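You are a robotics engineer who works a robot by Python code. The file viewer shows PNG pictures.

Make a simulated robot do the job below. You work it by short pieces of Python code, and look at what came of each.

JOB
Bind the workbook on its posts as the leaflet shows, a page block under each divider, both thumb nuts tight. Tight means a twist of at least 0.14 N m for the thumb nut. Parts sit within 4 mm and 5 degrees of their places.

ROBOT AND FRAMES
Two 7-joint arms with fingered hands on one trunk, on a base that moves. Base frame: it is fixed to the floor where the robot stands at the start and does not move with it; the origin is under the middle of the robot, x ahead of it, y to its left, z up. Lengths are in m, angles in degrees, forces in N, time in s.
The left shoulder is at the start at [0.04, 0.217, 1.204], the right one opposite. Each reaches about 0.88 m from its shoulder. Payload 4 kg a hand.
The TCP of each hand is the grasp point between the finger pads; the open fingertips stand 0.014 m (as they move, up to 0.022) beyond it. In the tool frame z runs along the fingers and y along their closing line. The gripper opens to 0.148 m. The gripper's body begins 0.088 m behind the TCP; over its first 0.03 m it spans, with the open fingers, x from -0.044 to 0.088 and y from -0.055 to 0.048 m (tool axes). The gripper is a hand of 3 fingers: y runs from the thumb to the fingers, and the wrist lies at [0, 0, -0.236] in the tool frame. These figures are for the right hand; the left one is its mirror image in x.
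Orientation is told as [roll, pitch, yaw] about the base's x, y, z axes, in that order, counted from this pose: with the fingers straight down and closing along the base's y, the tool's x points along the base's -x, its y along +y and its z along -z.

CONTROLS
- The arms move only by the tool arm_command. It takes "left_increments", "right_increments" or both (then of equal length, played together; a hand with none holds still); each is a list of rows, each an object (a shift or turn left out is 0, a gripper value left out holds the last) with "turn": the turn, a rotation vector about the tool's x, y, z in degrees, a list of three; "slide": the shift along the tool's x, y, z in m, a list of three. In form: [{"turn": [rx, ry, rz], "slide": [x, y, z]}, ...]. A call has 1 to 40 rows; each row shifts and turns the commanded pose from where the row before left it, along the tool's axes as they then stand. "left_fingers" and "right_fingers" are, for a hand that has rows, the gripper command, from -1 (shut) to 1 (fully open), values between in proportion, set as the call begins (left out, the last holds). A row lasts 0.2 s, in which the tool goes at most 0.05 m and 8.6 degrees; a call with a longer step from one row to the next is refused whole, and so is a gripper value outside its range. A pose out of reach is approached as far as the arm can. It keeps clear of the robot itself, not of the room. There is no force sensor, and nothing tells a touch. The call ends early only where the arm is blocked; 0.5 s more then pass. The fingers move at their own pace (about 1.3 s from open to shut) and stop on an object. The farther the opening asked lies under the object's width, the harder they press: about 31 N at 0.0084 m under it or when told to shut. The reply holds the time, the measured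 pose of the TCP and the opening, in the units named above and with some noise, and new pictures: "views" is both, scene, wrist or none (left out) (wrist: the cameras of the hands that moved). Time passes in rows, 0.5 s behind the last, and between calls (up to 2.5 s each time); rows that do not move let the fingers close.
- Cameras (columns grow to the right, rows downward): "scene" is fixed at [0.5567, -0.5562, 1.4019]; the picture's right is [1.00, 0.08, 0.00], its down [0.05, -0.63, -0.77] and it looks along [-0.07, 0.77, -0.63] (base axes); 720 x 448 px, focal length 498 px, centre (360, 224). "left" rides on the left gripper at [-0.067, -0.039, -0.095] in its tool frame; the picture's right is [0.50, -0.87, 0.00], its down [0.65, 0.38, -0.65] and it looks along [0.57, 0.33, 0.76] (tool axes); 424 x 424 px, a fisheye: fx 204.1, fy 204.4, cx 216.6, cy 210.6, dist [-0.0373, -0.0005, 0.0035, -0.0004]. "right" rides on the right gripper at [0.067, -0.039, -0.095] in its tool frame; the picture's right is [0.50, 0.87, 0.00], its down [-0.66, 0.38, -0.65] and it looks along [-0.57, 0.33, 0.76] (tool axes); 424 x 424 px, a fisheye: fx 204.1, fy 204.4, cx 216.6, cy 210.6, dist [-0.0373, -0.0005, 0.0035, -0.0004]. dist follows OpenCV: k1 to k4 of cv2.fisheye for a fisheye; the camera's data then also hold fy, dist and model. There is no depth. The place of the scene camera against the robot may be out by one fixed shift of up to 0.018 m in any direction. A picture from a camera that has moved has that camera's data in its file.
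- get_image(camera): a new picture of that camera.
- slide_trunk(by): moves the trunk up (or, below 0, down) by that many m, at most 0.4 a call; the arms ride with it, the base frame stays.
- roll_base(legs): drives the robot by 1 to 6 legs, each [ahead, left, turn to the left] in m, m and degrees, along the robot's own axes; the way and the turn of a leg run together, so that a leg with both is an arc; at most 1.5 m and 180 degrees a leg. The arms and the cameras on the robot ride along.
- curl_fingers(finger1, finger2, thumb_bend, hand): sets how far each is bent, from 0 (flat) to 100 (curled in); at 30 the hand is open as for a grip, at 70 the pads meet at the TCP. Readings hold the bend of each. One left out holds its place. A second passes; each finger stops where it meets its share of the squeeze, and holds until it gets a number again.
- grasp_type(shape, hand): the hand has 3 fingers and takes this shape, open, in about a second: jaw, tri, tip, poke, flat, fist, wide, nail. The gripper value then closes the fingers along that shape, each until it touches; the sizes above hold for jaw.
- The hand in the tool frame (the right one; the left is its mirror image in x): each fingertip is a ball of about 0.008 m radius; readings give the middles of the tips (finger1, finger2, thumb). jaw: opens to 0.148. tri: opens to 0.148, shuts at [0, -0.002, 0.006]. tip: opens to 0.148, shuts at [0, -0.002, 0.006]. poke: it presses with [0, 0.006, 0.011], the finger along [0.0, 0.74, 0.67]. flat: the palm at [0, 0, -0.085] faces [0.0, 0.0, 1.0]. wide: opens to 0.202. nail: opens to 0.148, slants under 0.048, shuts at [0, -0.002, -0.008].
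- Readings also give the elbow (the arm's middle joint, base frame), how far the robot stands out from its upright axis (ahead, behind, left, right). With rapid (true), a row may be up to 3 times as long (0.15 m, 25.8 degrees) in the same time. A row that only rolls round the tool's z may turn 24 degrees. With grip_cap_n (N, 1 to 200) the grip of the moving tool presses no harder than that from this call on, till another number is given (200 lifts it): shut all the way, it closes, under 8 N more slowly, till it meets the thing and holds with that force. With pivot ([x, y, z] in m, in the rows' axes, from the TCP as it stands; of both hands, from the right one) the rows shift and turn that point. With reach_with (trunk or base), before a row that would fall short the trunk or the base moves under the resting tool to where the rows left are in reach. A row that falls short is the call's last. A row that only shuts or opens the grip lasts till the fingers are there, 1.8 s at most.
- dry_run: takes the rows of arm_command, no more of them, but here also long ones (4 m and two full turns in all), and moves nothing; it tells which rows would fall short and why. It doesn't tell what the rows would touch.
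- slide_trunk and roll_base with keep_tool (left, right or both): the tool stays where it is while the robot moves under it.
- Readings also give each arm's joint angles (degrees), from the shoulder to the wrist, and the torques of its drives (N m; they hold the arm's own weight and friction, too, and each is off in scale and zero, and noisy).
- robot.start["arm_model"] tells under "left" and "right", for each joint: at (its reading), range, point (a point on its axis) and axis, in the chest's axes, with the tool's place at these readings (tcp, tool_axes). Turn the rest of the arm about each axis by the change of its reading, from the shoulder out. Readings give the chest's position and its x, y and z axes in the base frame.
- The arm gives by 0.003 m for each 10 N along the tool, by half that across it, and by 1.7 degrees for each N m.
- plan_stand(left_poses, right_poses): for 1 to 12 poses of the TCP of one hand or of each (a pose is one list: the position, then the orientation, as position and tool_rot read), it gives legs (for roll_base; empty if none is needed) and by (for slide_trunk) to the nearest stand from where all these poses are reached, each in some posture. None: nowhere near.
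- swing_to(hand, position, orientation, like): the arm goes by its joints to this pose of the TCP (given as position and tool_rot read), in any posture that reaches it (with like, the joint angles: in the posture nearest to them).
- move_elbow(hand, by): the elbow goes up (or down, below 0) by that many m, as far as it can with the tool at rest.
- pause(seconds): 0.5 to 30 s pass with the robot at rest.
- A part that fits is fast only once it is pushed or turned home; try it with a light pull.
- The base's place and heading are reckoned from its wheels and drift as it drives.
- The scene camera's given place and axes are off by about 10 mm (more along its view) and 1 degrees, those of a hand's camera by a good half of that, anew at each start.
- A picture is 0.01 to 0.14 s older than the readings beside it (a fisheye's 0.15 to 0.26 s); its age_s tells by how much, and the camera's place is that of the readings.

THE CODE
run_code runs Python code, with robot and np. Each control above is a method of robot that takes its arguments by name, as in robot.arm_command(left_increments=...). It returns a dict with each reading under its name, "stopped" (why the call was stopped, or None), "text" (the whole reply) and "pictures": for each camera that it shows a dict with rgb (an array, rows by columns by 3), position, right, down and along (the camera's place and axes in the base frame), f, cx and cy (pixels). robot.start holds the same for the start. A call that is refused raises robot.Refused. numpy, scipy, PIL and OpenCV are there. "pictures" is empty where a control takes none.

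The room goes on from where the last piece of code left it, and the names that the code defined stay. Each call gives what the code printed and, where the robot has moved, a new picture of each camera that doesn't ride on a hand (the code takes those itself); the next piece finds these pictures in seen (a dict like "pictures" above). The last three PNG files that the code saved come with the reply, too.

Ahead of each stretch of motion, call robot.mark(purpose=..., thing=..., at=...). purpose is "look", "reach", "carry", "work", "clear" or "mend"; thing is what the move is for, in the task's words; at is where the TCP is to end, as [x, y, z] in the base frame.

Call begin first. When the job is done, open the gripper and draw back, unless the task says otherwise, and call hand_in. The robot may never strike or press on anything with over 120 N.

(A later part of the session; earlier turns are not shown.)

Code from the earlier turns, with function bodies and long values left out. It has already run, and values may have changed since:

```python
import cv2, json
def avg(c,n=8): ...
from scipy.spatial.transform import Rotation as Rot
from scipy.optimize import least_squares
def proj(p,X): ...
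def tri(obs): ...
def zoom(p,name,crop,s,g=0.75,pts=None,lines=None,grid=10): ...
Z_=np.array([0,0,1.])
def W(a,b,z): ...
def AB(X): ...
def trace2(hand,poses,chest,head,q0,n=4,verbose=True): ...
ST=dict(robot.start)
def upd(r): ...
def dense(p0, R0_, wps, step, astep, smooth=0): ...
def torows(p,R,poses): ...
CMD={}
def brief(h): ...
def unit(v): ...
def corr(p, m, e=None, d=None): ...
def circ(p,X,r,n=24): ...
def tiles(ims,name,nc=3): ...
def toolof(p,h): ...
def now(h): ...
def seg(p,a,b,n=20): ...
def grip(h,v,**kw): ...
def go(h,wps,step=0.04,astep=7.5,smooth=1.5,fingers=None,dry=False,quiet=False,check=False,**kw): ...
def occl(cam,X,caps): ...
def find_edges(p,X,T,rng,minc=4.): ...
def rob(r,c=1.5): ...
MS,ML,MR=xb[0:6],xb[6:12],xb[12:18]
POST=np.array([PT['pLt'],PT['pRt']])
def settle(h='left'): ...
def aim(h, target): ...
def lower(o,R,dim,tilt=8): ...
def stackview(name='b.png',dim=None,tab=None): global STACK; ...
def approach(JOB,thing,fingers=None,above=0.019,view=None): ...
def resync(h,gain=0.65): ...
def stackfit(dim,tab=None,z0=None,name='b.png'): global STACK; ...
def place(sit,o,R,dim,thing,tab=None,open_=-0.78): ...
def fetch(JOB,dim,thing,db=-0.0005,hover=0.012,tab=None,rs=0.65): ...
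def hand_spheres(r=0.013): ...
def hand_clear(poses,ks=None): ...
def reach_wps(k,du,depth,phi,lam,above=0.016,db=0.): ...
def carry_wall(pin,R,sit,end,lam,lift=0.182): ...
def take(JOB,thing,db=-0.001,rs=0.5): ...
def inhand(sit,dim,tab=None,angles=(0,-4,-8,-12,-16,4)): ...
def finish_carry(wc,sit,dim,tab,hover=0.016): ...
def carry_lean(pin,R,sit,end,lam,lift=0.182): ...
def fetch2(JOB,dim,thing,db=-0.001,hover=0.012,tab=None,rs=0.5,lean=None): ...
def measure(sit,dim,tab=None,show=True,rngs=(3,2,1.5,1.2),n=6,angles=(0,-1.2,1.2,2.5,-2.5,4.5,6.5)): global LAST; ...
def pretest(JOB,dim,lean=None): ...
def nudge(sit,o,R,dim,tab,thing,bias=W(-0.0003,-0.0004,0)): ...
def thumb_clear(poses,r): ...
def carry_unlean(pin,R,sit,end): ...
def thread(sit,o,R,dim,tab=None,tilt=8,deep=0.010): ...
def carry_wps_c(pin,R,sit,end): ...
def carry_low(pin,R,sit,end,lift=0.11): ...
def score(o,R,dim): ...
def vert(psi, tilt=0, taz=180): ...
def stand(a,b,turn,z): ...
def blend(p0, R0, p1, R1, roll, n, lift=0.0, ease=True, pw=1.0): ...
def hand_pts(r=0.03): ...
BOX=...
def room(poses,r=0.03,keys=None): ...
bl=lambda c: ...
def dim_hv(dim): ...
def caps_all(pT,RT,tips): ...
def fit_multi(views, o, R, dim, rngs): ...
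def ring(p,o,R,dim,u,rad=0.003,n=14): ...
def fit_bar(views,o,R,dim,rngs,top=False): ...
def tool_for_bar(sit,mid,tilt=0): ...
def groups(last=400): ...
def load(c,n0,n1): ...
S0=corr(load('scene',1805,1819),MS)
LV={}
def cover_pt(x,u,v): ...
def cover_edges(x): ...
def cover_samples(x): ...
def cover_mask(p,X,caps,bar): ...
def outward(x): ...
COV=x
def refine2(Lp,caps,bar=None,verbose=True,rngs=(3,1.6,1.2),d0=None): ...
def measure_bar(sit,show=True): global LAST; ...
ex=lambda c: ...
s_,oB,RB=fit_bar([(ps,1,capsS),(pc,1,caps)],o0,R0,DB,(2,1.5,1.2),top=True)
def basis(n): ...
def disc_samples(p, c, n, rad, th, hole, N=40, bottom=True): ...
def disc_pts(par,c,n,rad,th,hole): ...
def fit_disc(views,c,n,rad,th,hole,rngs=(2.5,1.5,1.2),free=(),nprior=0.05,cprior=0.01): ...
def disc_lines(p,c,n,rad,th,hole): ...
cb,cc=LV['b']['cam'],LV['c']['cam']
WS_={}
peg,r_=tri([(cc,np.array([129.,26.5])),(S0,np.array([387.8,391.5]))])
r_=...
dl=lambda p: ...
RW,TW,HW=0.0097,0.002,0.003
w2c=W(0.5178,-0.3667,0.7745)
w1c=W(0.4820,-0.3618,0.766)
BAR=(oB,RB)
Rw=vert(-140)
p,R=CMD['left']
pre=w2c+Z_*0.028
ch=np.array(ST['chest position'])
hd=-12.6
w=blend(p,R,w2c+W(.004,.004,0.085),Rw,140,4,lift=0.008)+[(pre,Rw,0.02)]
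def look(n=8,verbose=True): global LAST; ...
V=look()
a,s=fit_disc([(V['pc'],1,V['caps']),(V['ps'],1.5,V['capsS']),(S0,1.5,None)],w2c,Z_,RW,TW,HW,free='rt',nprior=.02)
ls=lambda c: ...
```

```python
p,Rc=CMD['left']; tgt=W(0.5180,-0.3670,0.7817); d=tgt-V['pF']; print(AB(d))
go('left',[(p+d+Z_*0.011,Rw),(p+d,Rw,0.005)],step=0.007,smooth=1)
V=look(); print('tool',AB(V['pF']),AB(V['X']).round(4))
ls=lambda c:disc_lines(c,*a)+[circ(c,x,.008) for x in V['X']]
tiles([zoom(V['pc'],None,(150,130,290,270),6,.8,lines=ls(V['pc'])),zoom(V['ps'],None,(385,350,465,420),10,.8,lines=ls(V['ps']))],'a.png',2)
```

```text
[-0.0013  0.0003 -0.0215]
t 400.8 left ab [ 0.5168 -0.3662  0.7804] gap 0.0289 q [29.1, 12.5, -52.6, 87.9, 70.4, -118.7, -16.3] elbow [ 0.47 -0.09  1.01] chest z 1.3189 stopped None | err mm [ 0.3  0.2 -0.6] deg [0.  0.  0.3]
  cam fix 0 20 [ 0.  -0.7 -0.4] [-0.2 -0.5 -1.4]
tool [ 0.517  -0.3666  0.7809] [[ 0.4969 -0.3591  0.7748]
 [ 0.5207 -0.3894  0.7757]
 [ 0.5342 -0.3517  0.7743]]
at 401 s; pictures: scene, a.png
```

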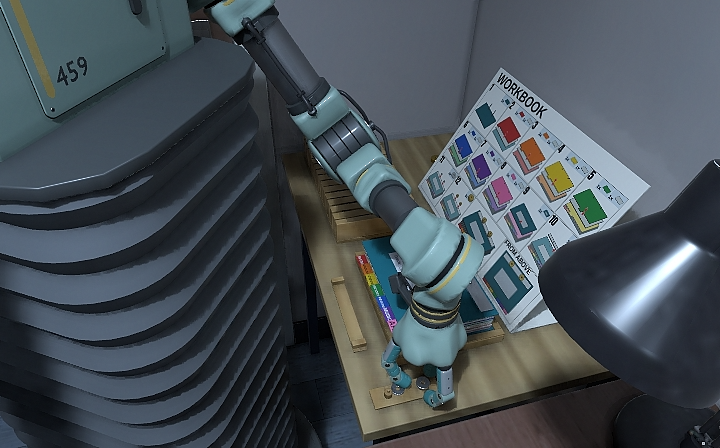

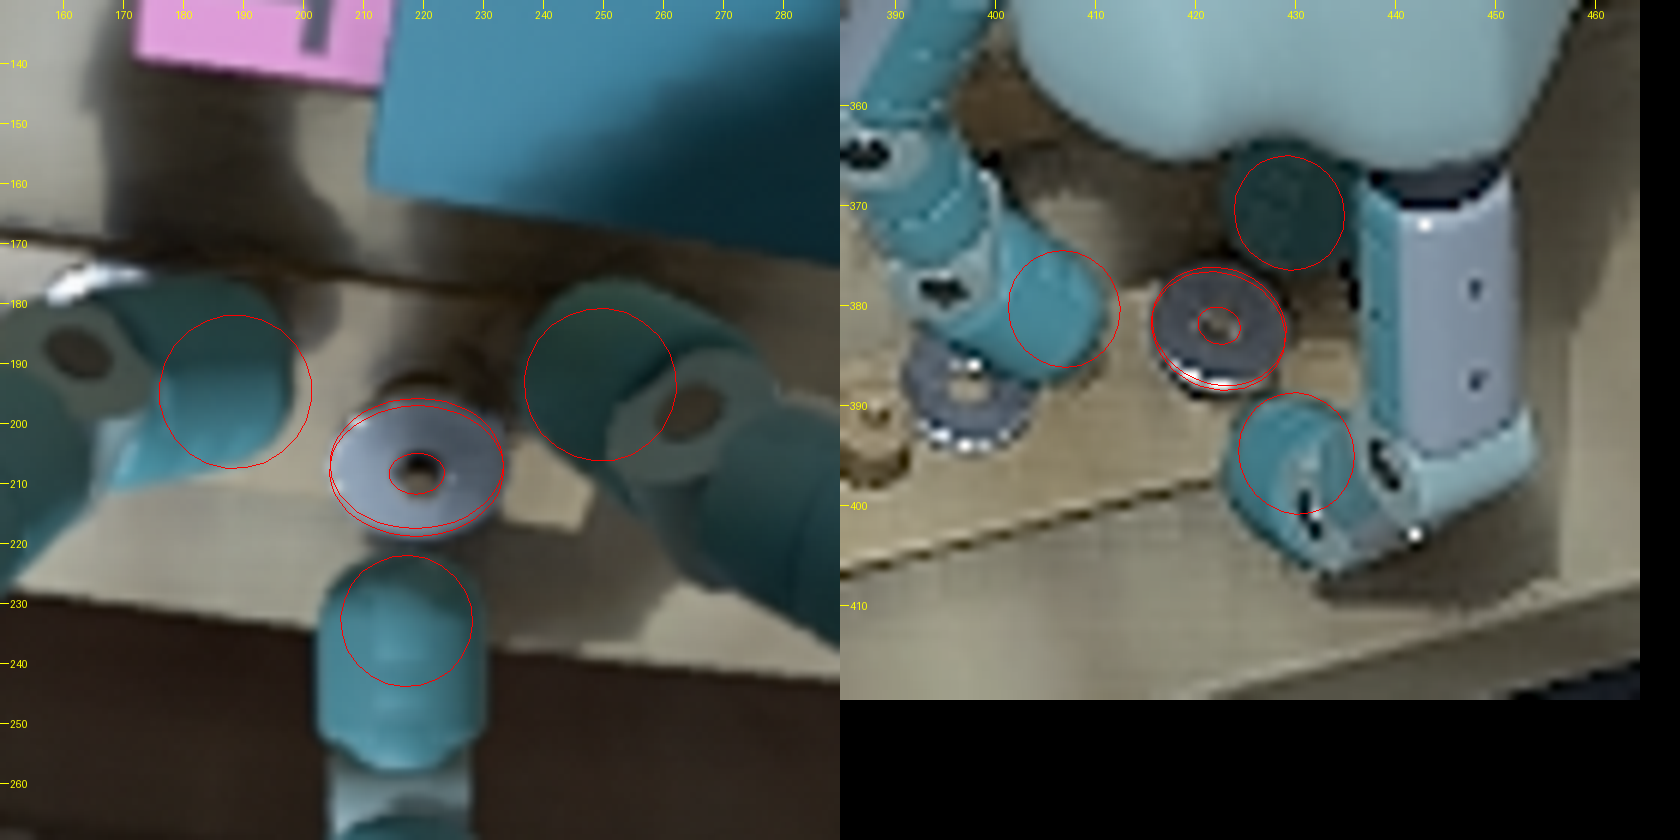

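```python
grip('left',-1,grip_cap_n=6)
tp=np.array(ST['left_fingertips']); rr=np.hypot(tp[:,0],tp[:,1]); print(rr)
assert 0.014<rr.mean()<0.0205
p,Rc=CMD['left']
robot.mark(purpose='carry',thing='washer onto the right post',at=(POST[1]+Z_*0.004).tolist())
go('left',[(p+Z_*0.008,Rc,0.005),(p+Z_*0.03,Rc,0.012)],step=0.012,smooth=1)
def held_disc(sit,rad,th,hole,crop=True,free='',nprior=.15,show=True,extra=None):
    V=look(); c0=V['pF']+V['RF']@sit[0]; n0=V['RF']@sit[1]; cand=[]
    for dz in(-.002,0,.002):
        a,s=fit_disc([(V['pc'],1,V['capsT'] if 'capsT' in V else tipcaps(V)),(V['ps'],1.5,tipcaps(V)+V['capsS'][-3:])],c0+n0*dz,n0,rad,th,hole,rngs=(3.5,2.5,1.5,1.2),free=free,nprior=nprior); cand.append((sum(x[1]*min(x[0],20) for x in s),a,s))
    _,a,s=max(cand,key=lambda c:c[0]); st=(V['RF'].T@(a[0]-V['pF']),V['RF'].T@a[1])
    print('  disc top',AB(a[0]).round(4),'normal',AB(a[1]).round(3),np.round(a[2:4],4),s,'in hand',(st[0]*1000).round(1),'tips',ST['left_fingertips'])
    if show:
        u=proj(V['ps'],a[0]).astype(int); ls=lambda c:disc_lines(c,*a)+(extra(c) if extra else [])
        tiles([zoom(V['pc'],None,(165,155,270,255),8,.7,lines=ls(V['pc'])),zoom(V['ps'],None,(u[0]-28,u[1]-26,u[0]+28,u[1]+27),15,.7,lines=ls(V['ps']))],'a.png',2)
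    return st,a
def tipcaps(V,rad=0.0088):
    out=[]
    for i in range(3):
        c=V['caps'][3*i:3*i+3]; sh=-Z_*0.002; out+=[(c[0][0]+sh,c[0][1]+sh,rad),(c[1][0]+sh,c[1][1]+sh,.011),c[2]]
    return out
sitW,a=held_disc((np.array([0,0,0.0064]),np.array([0,0,-1.])),RW,TW,HW)
```

```text
t 402.1 left ab [ 0.5174 -0.3661  0.7801] gap 0.0141 q [29.1, 12.5, -52.7, 87.8, 70.3, -118.7, -16.4] elbow [ 0.46 -0.09  1.01] chest z 1.3189 stopped None | err mm [ 0.9  0.3 -0.9] deg [0.  0.  0.3]
   tips [[-0.0133, 0.0069, 0.0054], [0.0147, 0.0079, 0.0055], [0.0003, -0.0151, 0.0056]] [67.0, 65.0, 67.0] tq [12.6, -5.05, 5.03, 5.04, 0.02, 0.56, -0.02]
[0.015  0.0167 0.0151]
t 404.2 left ab [ 0.5171 -0.3667  0.8126] gap 0.0001 q [30.3, 12.9, -51.4, 92.8, 76.8, -127.2, -10.3] elbow [ 0.47 -0.09  1.02] chest z 1.3186 stopped None | err mm [ 0.6 -0.2  1.6] deg [ 0.14 -0.01 -0.1 ]
  cam fix 0 34 [-0.7 -0.1 -0.5] [-0.1 -0.2 -2.8]
  disc top [ 0.5177 -0.3647  0.808 ] normal [ 0.001 -0.004  1.   ] [0.0097 0.002 ] [(0, 0.0), (2, 0.79)] in hand [-0.8 -1.5  3.1] tips [[-0.0064, 0.0042, 0.0073], [0.0071, 0.0042, 0.0065], [0.0001, -0.0056, 0.0074]]
at 404 s; pictures: scene, a.png
```

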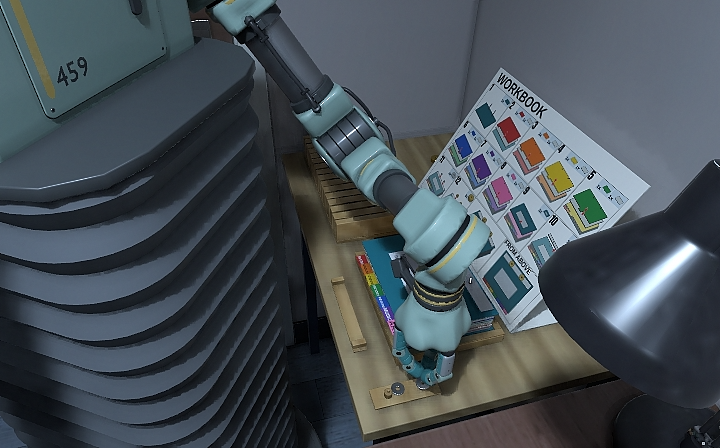

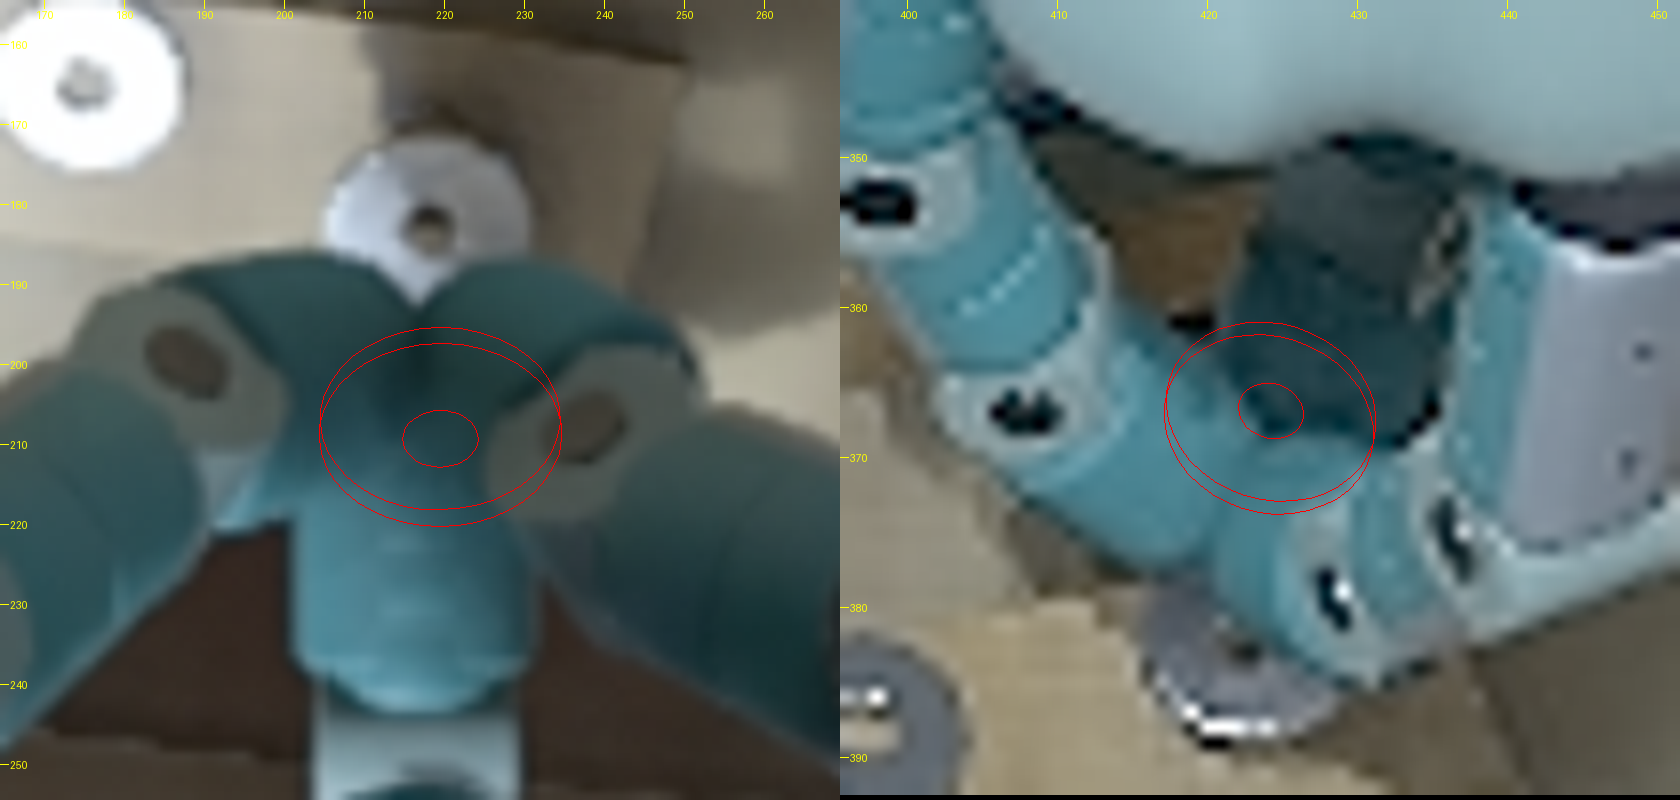

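```python
p,Rc=CMD['left']
robot.mark(purpose='mend',thing='washer',at=(w2c+Z_*0.03).tolist())
print(room([(p+Z_*0.045,Rc)],0.082))
go('left',[(p+Z_*0.045,Rc)],step=0.025,smooth=1)
r=upd(robot.grasp_type(shape='nail',hand='left')); brief('left'); print(ST['left_fingertips'],ST['left_bend'],ST['left_shape'])
poses=[CMD['left']]*3+dense(*CMD['left'],[(w2c+Z_*0.055,Rw)],0.008,5,1)
r=upd(robot.arm_command(left_increments=torows(*CMD['left'],poses),left_fingers=-0.58,grip_cap_n=5)); CMD['left']=poses[-1]; brief('left'); print(ST['left_fingertips'],ST['left_bend'])
V=look(12)
ls=lambda c:[circ(c,x,.008) for x in V['X']]
tiles([zoom(V['pc'],None,(130,120,310,300),5,.6,lines=ls(V['pc'])),zoom(V['ps'],None,(385,320,470,405),9,.7,lines=ls(V['ps']))],'a.png',2)
Rp=avg('right',10); pr=corr(Rp,MR); u=proj(pr,V['pF']).astype(int); print(u); zoom(pr,'b.png',(max(u[0]-50,0),u[1]-50,u[0]+50,u[1]+50),9,.6,lines=ls(pr))
```

```text
{'stack': 0.024, 'tabs': 0.059, 'bar': 0.05, 'lamp': 0.029}
t 405.4 left ab [ 0.5173 -0.3664  0.8556] gap 0.0001 q [34.3, 14.5, -52.9, 98.9, 88.3, -136.6, 1.0] elbow [ 0.5  -0.09  1.04] chest z 1.3186 stopped None | err mm [ 0.8  0.  -0.4] deg [ 0.13 -0.15 -0.1 ]
t 406.3 left ab [ 0.5171 -0.3665  0.8556] gap 0.1408 q [34.4, 14.5, -52.9, 98.8, 88.4, -136.6, 1.0] elbow [ 0.5  -0.09  1.04] chest z 1.3186 stopped None | err mm [ 0.7 -0.1 -0.4] deg [ 0.14 -0.01 -0.1 ]
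[[-0.0667, 0.0386, 0.0076], [0.068, 0.0395, 0.0073], [0.0007, -0.0798, 0.007]] [32.0, 31.0, 32.0] nail
t 410.4 left ab [ 0.5191 -0.3666  0.8301] gap 0.0314 q [31.5, 13.2, -50.9, 95.1, 81.2, -131.8, -6.3] elbow [ 0.48 -0.09  1.02] chest z 1.3187 stopped None | err mm [1.3 0.1 0.6] deg [ 0.14 -0.01 -0.1 ]
[[-0.02, 0.012, -0.0076], [0.021, 0.012, -0.0076], [0.0004, -0.0235, -0.0082]] [67.0, 66.0, 55.0]
  cam fix 0 41 [0.2 1.  0.6] [ 1.  -1.3 -3.1]
[288 239]
at 410 s; pictures: scene, a.png, b.png
```

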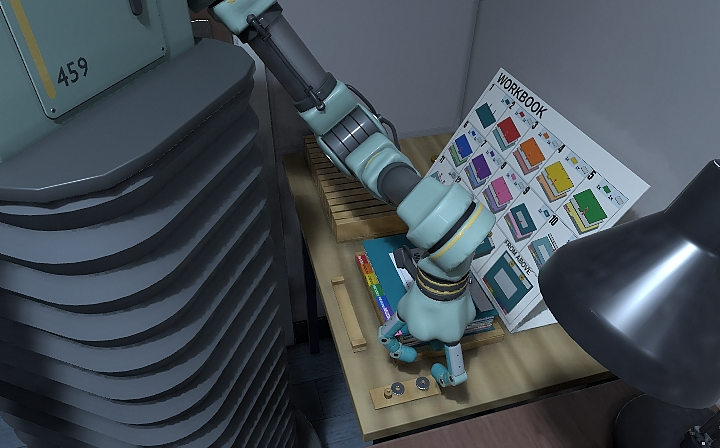

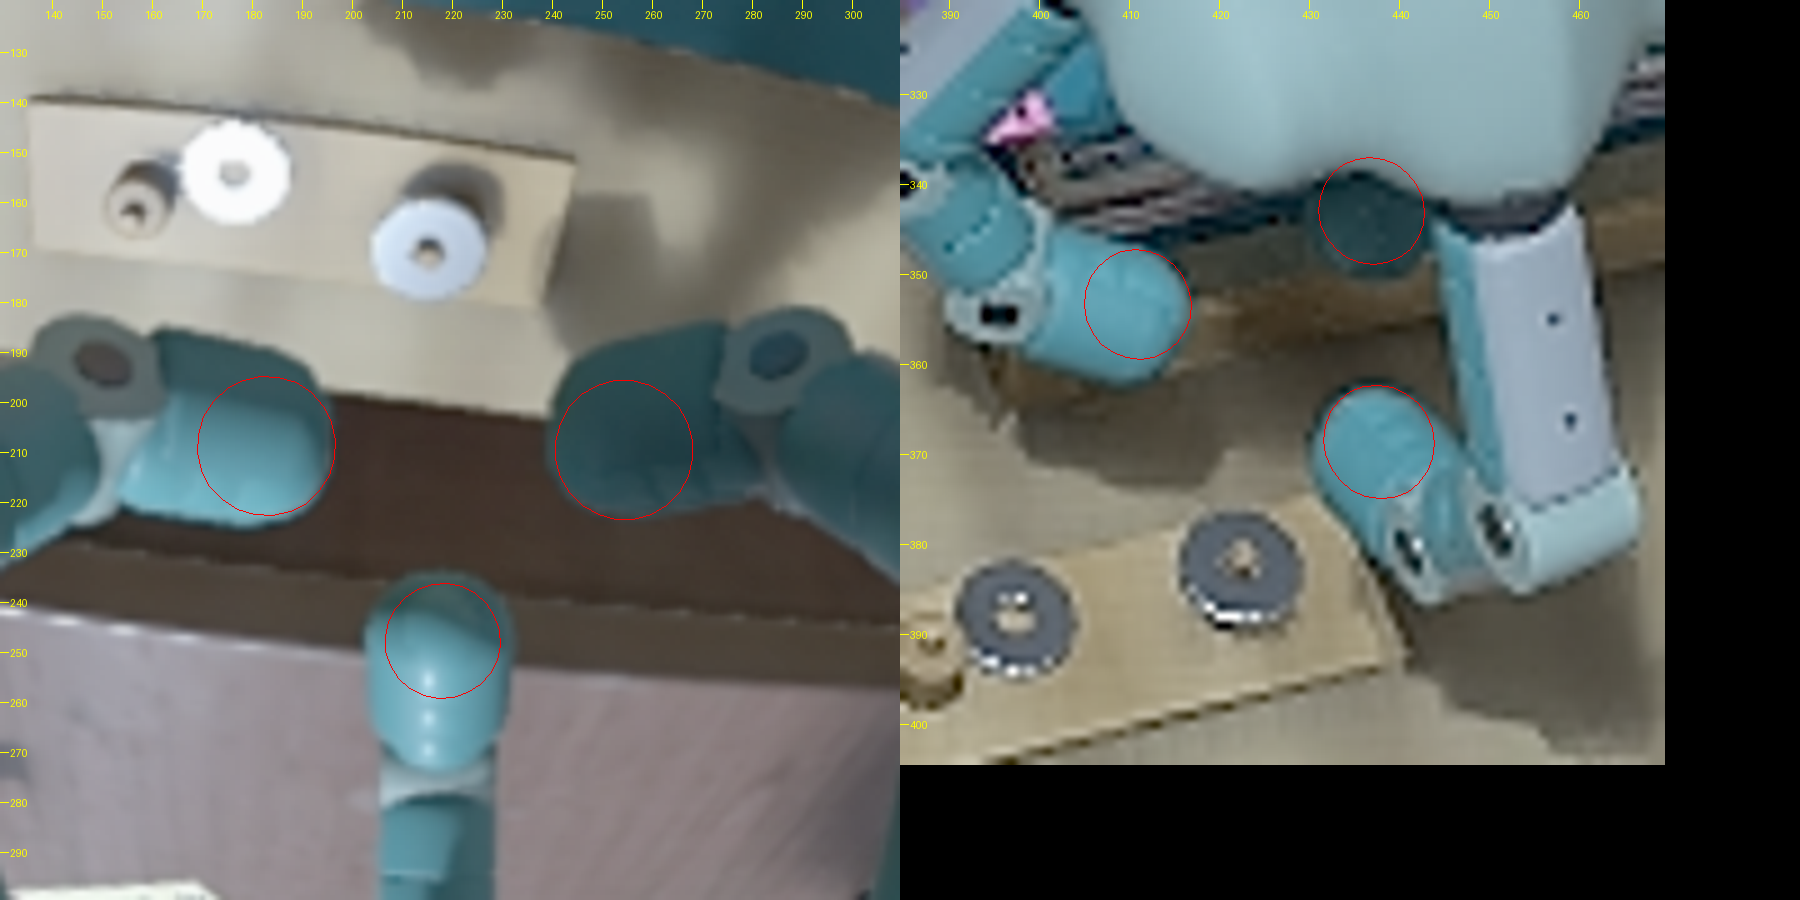

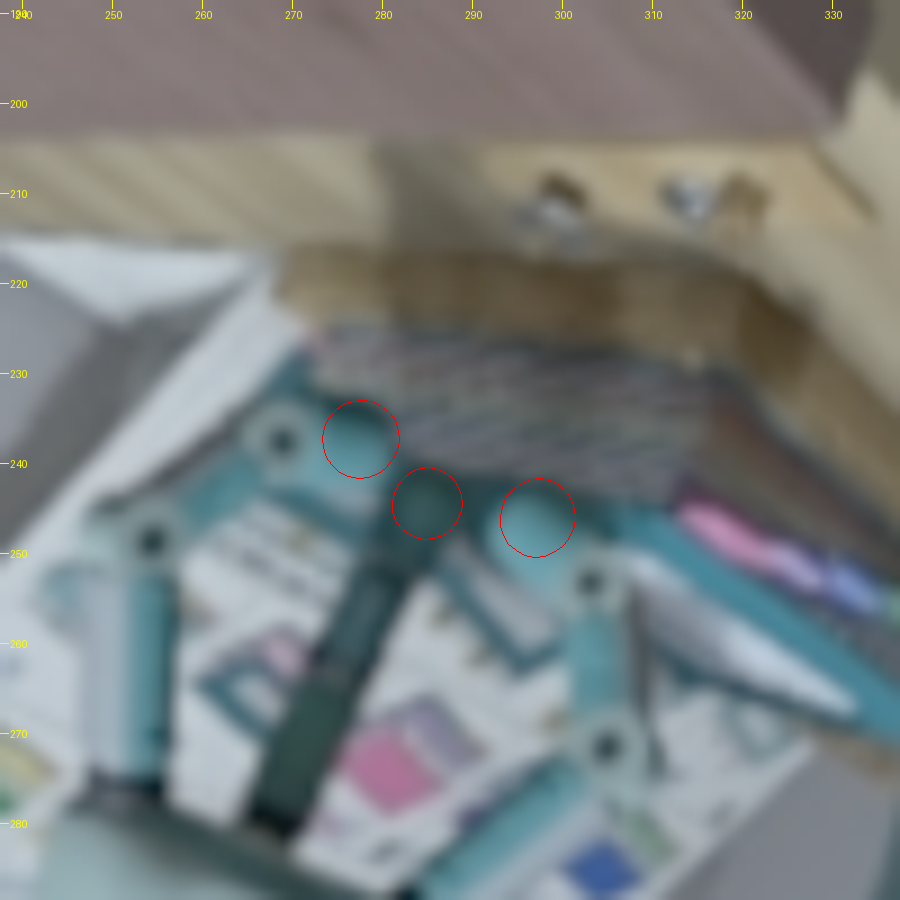

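```python
tiles([zoom(S0,None,(385,325,515,372),12,.8),zoom(cb,None,(55,75,125,135),12,.8)],'a.png',1)
a,s=fit_disc([(V['pc'],1,None),(V['ps'],1.5,None)],w2c,Z_,RW,TW,HW,nprior=.02); print('w2',AB(a[0]).round(4),s); w2n=a[0]
a,s=fit_disc([(V['pc'],1,None),(V['ps'],1.5,None)],w1c,Z_,RW,TW,HW,nprior=.02); print('w1',AB(a[0]).round(4),s); print(AB(V['pF']),AB(V['pT']))
```

```text
w2 [ 0.5177 -0.3673  0.7742] [(64, 0.78), (24, 0.74)]
w1 [ 0.4823 -0.3619  0.7653] [(64, 0.76), (24, 0.75)]
[ 0.5197 -0.3665  0.8302] [ 0.5196 -0.3675  0.8297]
at 410 s; pictures: a.png
```

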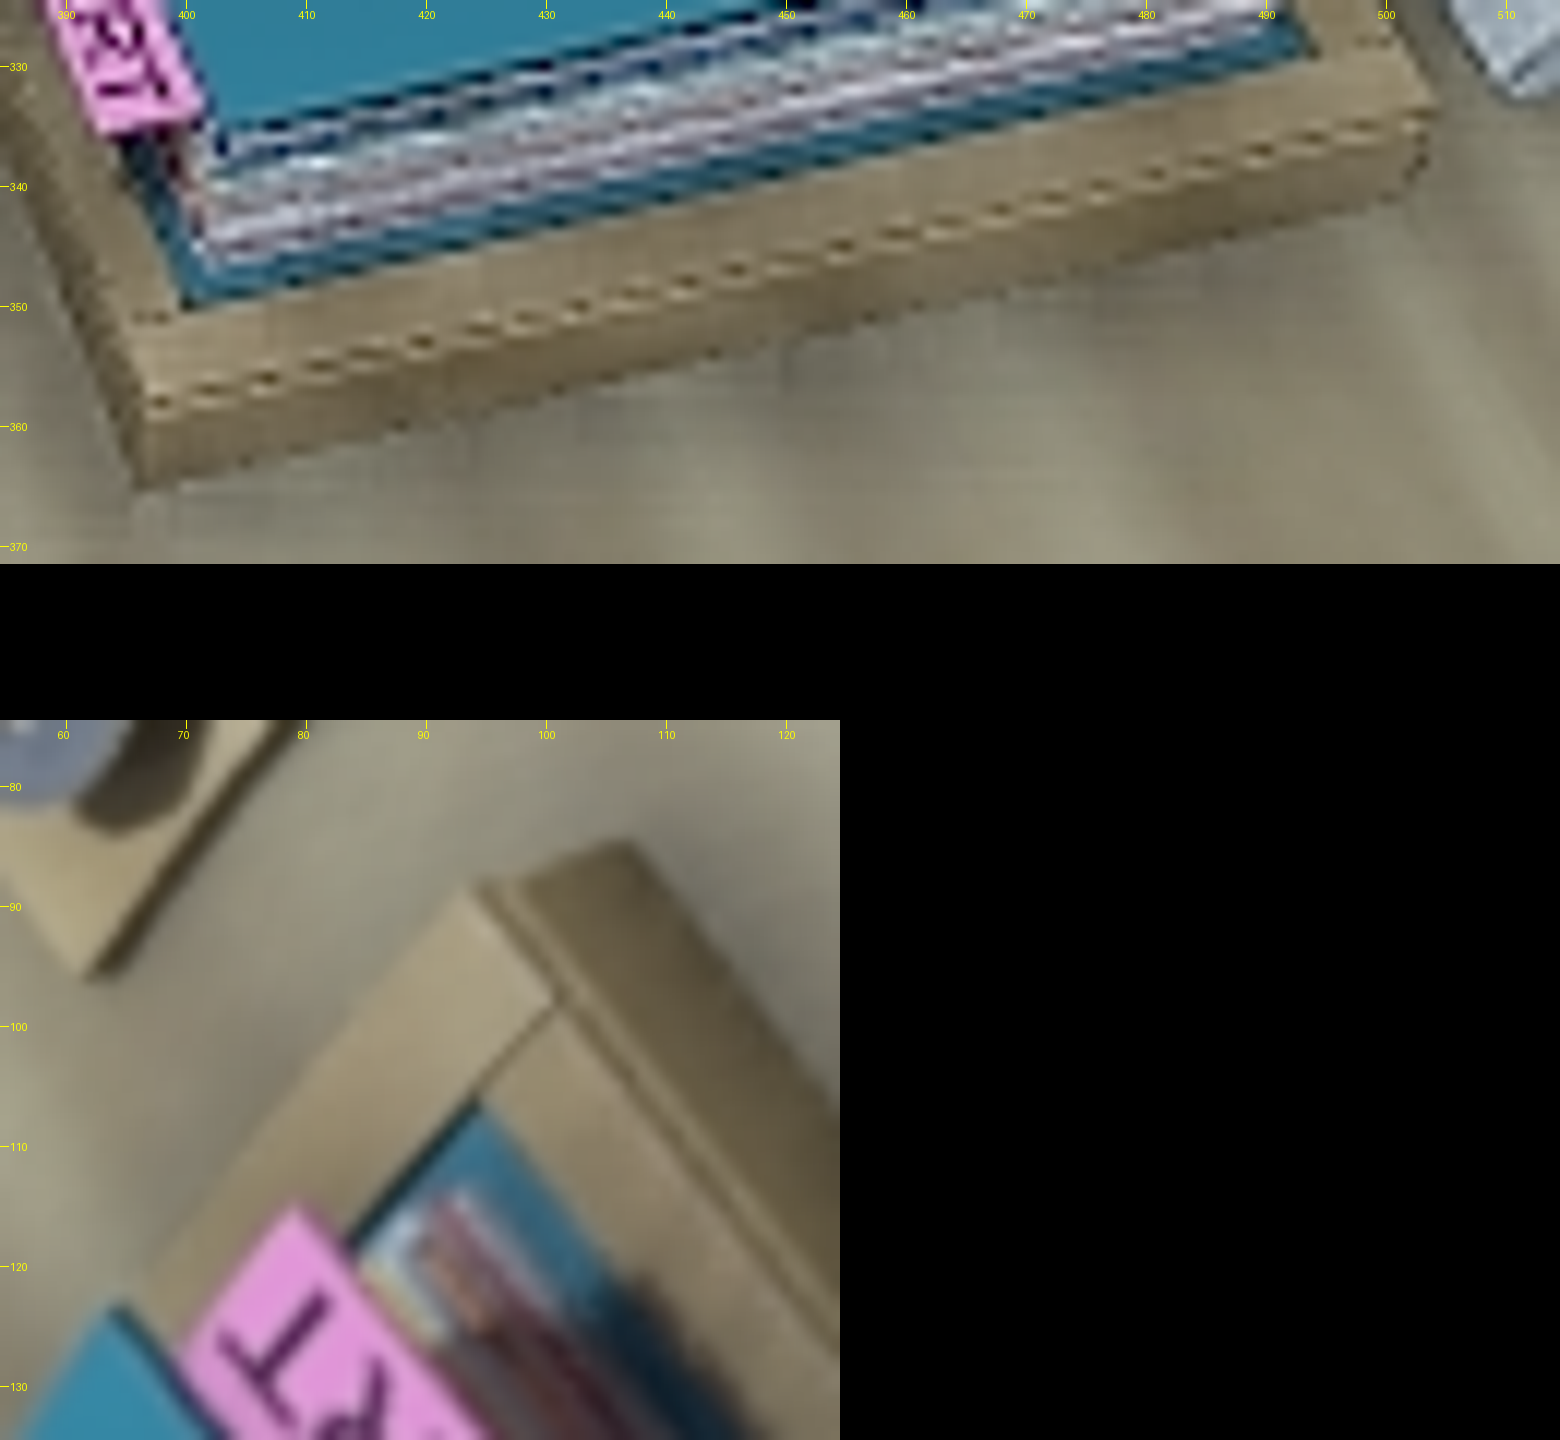

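```python
for uc,us in[((97,88),(396.7,358.8)),((106.5,84.5),(395.7,365))]:
    c,r_=tri([(cb,np.array(uc)),(S0,np.array(us))]); print(AB(c).round(4),r_)
def nail_pts(r):
    S=[]
    for ang in(30,150,270):
        e=np.array([np.cos(np.radians(ang)),np.sin(np.radians(ang)),0])
        S+=[(e*r+[0,0,-.008],.009),(e*(r+.01)+[0,0,-.011],.009),(e*(r+.02)+[0,0,-.014],.0095),(e*(r+.029)+[0,0,-.028],.01),(e*(r+.038)+[0,0,-.043],.012),(e*.045+[0,0,-.085],.014)]
    S+=[(np.array([-.069,-.037,-.103]),.022),(np.array([0,0,-.13]),.05),(np.array([0,0,-.19]),.05),(np.array([0,0,-.236]),.07)]
    return np.array([s[0] for s in S]),np.array([s[1] for s in S])
jaw_pts=hand_pts; hand_pts=nail_pts
BOX['tray']=((.487,-.327,.75),(.68,-.075,.780))
for psi in(-140,-152): print(psi,room([(W(.5177,-.3672,.764),vert(psi))],0.0235))
Rn=vert(-152); p,Rc=CMD['left']; tgt=W(0.5180,-0.3672,0.7715); d=tgt-V['pF']
robot.mark(purpose='reach',thing='washer',at=tgt.tolist())
go('left',[(p+d+Z_*0.03,Rn),(p+d+Z_*0.01,Rn,0.012),(p+d,Rn,0.005)],step=0.015,astep=6,smooth=1)
Vfree=V; V=look(12); print('tool',AB(V['pF']),AB(V['pT']),ST['left_fingertips'])
def finger_shift(A,B):
    out=[]
    for (x0,y0,x1,y1) in((135,186,165,202),(272,184,298,204),(204,262,232,284)):
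        g=lambda V:cv2.GaussianBlur(np.asarray(V['L']['rgb'],np.float32).mean(2),(0,0),1)
        a_=g(A)[y0:y1,x0:x1]; b_=g(B)[y0-5:y1+5,x0-5:x1+5]; m=cv2.matchTemplate(b_,a_,cv2.TM_CCOEFF_NORMED); j,i=np.unravel_index(m.argmax(),m.shape)
        sub=lambda a,b,c:.5*(a-c)/(a-2*b+c)
        out.append((round(float(i-5+(sub(*m[j,i-1:i+2]) if 0<i<10 else 0)),2),round(float(j-5+(sub(*m[j-1:j+2,i]) if 0<j<10 else 0)),2),round(float(m.max()),2)))
    return out
print(finger_shift(Vfree,V))
wd=(w2n,Z_,RW,TW,HW); ls=lambda c:disc_lines(c,*wd)+[circ(c,x,.008) for x in V['X']]
tiles([zoom(V['pc'],None,(130,150,310,290),5,.6,lines=ls(V['pc'])),zoom(V['ps'],None,(380,345,465,420),9,.7,lines=ls(V['ps']))],'a.png',2)
```

```text
[ 0.4936 -0.3213  0.7757] [array([-0.2,  0.3]), array([-0.1,  0.1])]
[ 0.4934 -0.3213  0.7609] [array([ 0.2, -0.3]), array([ 0.1, -0.1])]
-140 {'stack': 0.007, 'tabs': 0.03, 'table': 0.001, 'bar': 0.058, 'tray': 0.003, 'board': -0.001}
-152 {'stack': 0.017, 'tabs': 0.024, 'table': 0.001, 'bar': 0.057, 'tray': 0.009, 'board': -0.001}
t 412.3 left ab [ 0.5178 -0.3668  0.7696] gap 0.0315 q [29.2, 12.3, -53.4, 85.8, 68.7, -116.0, -30.4] elbow [ 0.47 -0.09  1.01] chest z 1.3187 stopped None | err mm [ 1.6  0.6 -1.2] deg [ 0.18 -0.13  0.1 ]
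  cam fix 0 15 [ 0.7 -0.6 -0.6] [ 0.3 -2.1 -2. ]
tool [ 0.5199 -0.3672  0.7703] [ 0.5192 -0.3667  0.7709] [[-0.02, 0.012, -0.0076], [0.021, 0.012, -0.0076], [0.0004, -0.0235, -0.0082]]
[(-0.19, -0.7, 0.94), (0.02, 0.42, 0.84), (0.92, 0.02, 0.89)]
at 412 s; pictures: scene, a.png
```

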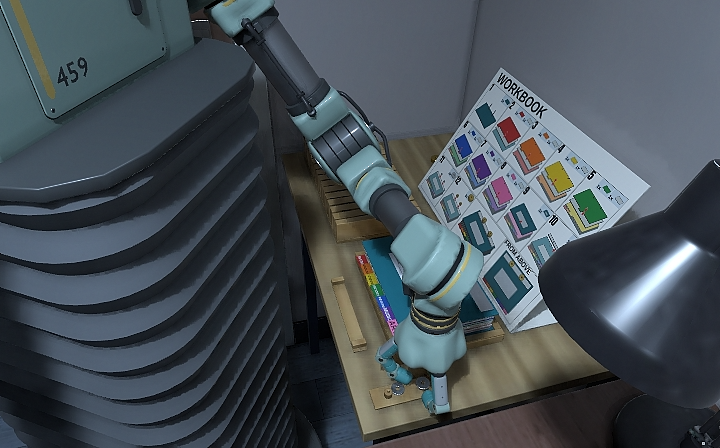

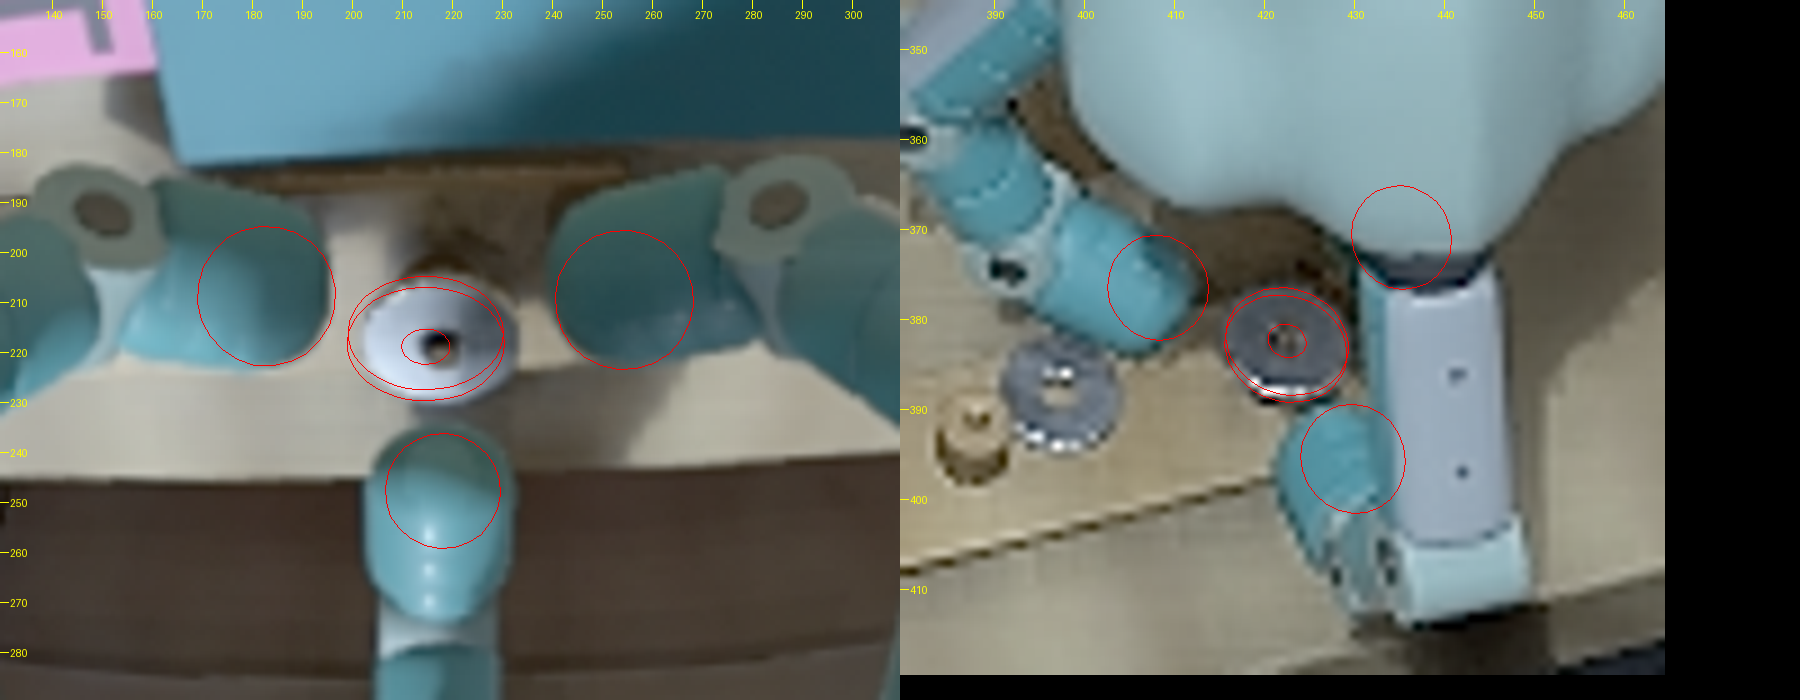

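```python
free=np.array(ST['left_fingertips'])
def touch_down(steps,step,free):
    for i in range(steps):
        p,Rc=CMD['left']; go('left',[(p-Z_*step,Rc)],step=0.003,smooth=0,quiet=True)
        tp=np.array(ST['left_fingertips']); pT,RT=now('left')
        print(' cmd z',round(CMD['left'][0][2],4),'read z',ST['left_position'][2],round(pT[2],4),'tips moved mm',((tp-free)*1000).round(1).tolist(),'tq',ST['left_joint torques'])
        if np.abs(tp-free).max()>0.0006: return True
    return False
print(ST['left_joint torques'])
t1=touch_down(1,0.0035,free) or touch_down(1,0.002,free)
V=look(12); print(t1,'tool',AB(V['pF']),finger_shift(Vfree,V))
tiles([zoom(V['pc'],None,(130,150,310,290),5,.6,lines=ls(V['pc'])),zoom(V['ps'],None,(380,345,465,420),9,.7,lines=ls(V['ps']))],'a.png',2)
```

```text
[11.82, -2.35, 5.15, 4.61, -0.37, 0.14, -0.01]
 cmd z 0.7673 read z 0.7667 0.7677 tips moved mm [[0.0, 0.0, 0.0], [0.0, 0.0, 0.0], [0.0, 0.0, 0.0]] tq [12.8, -3.0, 5.15, 4.58, -0.37, 0.16, -0.09]
 cmd z 0.7653 read z 0.7646 0.7656 tips moved mm [[0.0, 0.0, 0.0], [0.0, 0.0, 0.0], [0.0, 0.0, 0.0]] tq [12.14, -2.95, 5.07, 4.6, -0.33, -0.01, -0.01]
  cam fix 0 13 [-0.   0.5 -0.4] [0.1 0.3 0.1]
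False tool [ 0.5176 -0.3669  0.7652] [(-2.37, 0.4, 0.66), (-0.4, 0.39, 0.24), (0.92, 0.03, 0.88)]
at 414 s; pictures: scene, a.png
```

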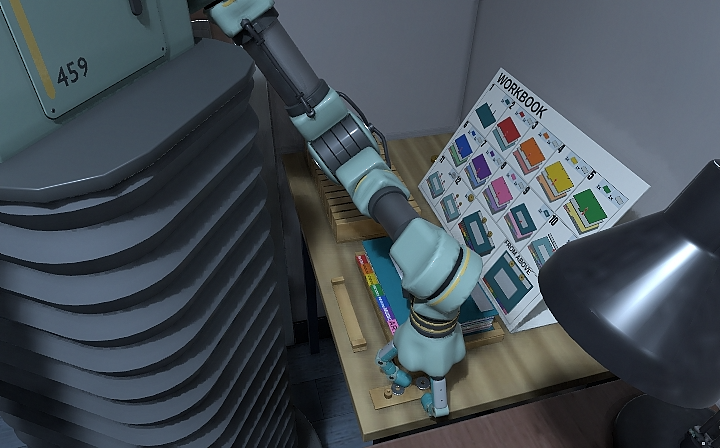

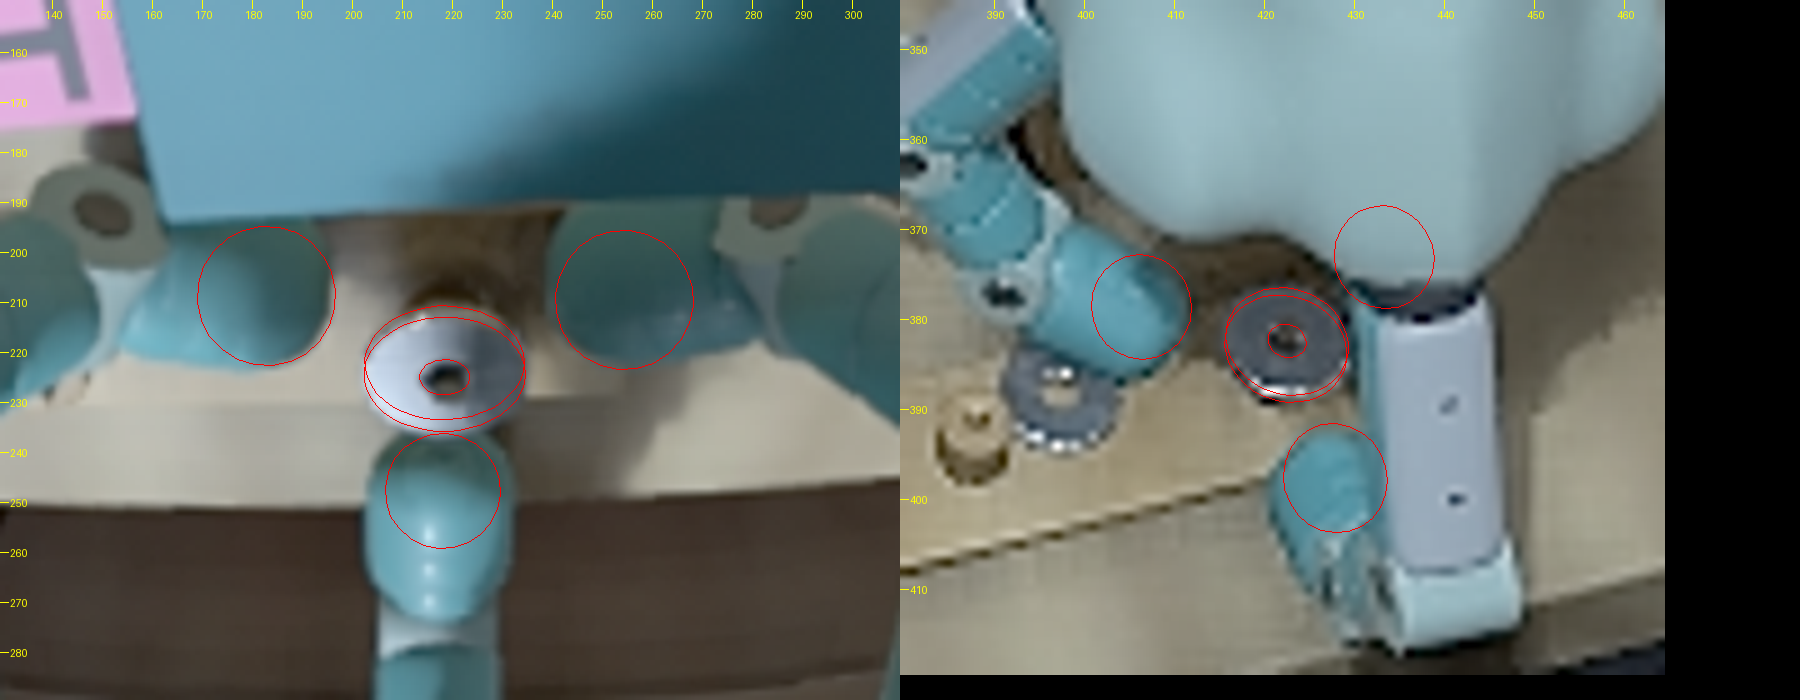

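```python
def washer_px(V):
    a,s=fit_disc([(V['pc'],1,None)],w2n,Z_,RW,TW,HW,rngs=(4,2.5,1.5,1.2),nprior=.005,cprior=.002); return proj(V['pc'],a[0]).round(2)
print(washer_px(V))
for i in range(2):
    t1=touch_down(1,0.0017,free); V=look(8,verbose=False); print(t1,washer_px(V))
    if t1: break
tiles([zoom(V['pc'],None,(130,150,310,290),5,.6,lines=ls(V['pc'])),zoom(V['ps'],None,(380,345,465,420),9,.7,lines=ls(V['ps']))],'a.png',2)
```

```text
[218.93 225.8 ]
 cmd z 0.7636 read z 0.7629 0.7635 tips moved mm [[0.0, 0.0, 0.0], [0.0, 0.0, 0.0], [-0.6, 0.1, 0.7]] tq [11.41, -1.64, 4.9, 4.52, -0.33, 0.11, -0.07]
True [219.79 226.07]
at 415 s; pictures: scene, a.png
```

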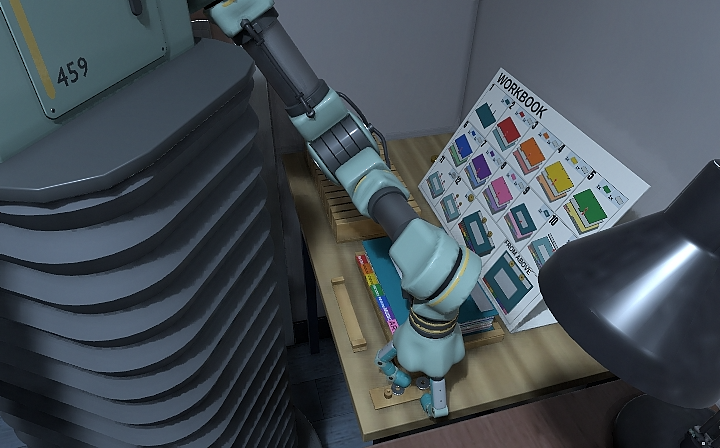

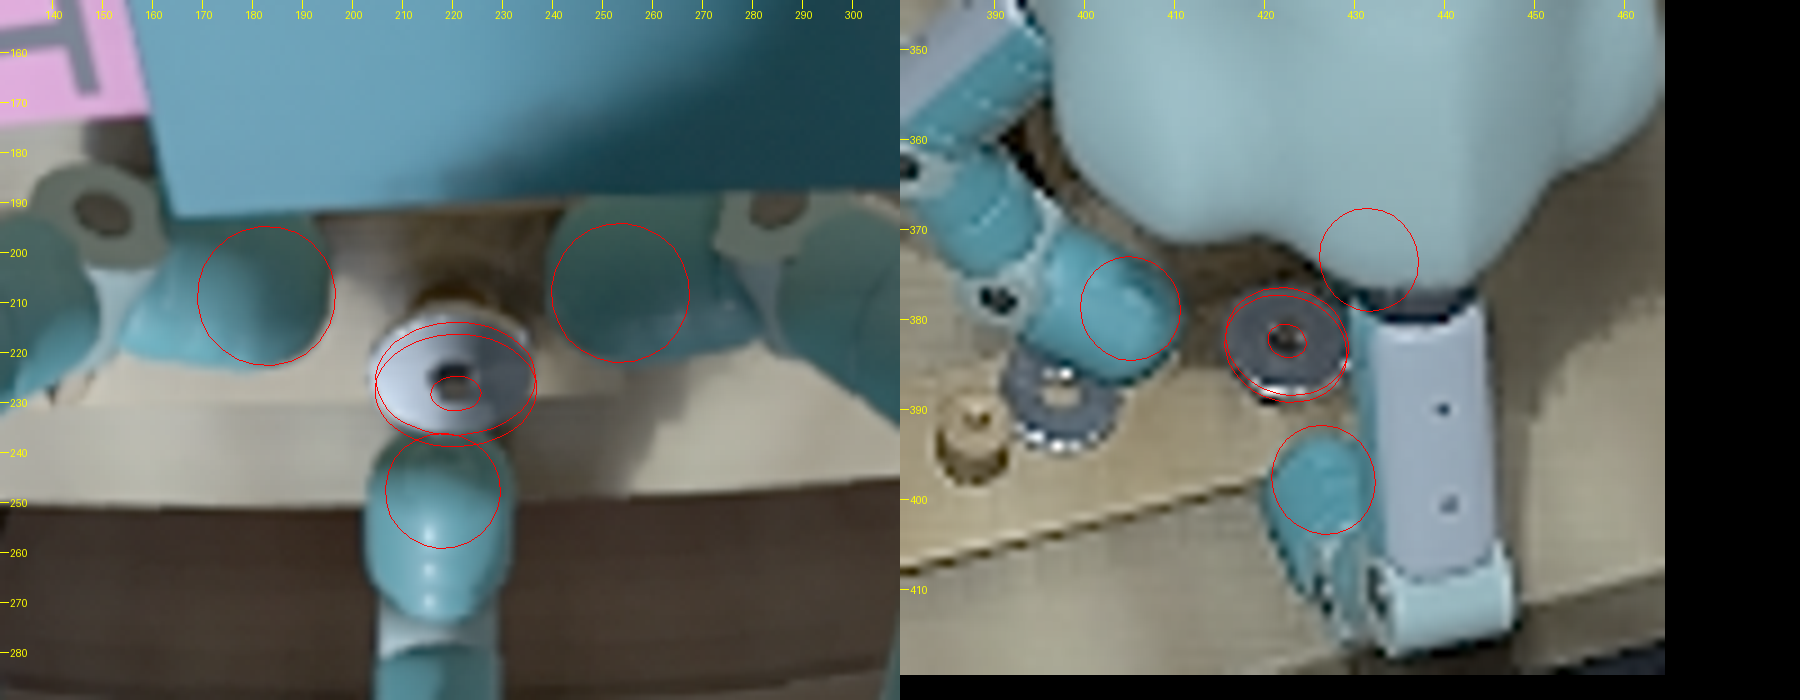

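```python
grip('left',-1,grip_cap_n=5)
V=look(8); tp=np.array(ST['left_fingertips']); print(np.hypot(tp[:,0],tp[:,1]))
tiles([zoom(V['pc'],None,(160,170,280,280),7,.6),zoom(V['ps'],None,(390,355,455,415),12,.7)],'a.png',2)
```

```text
t 415.7 left ab [ 0.5171 -0.367   0.7626] gap 0.0203 q [28.9, 12.1, -53.7, 84.6, 67.4, -114.2, -31.6] elbow [ 0.46 -0.09  1.01] chest z 1.3187 stopped None | err mm [ 0.9  0.4 -1. ] deg [ 0.18 -0.13  0.1 ]
   tips [[-0.0127, 0.007, -0.009], [0.0177, 0.0099, -0.0076], [0.0003, -0.0165, -0.0084]] [72.0, 68.0, 58.0] tq [11.52, -2.48, 5.0, 4.21, -0.16, -0.03, -0.08]
  cam fix 0 13 [ 0.3 -0.7  0.4] [-0.4 -0.8 -1.1]
[0.0145 0.0203 0.0165]
at 416 s; pictures: scene, a.png
```

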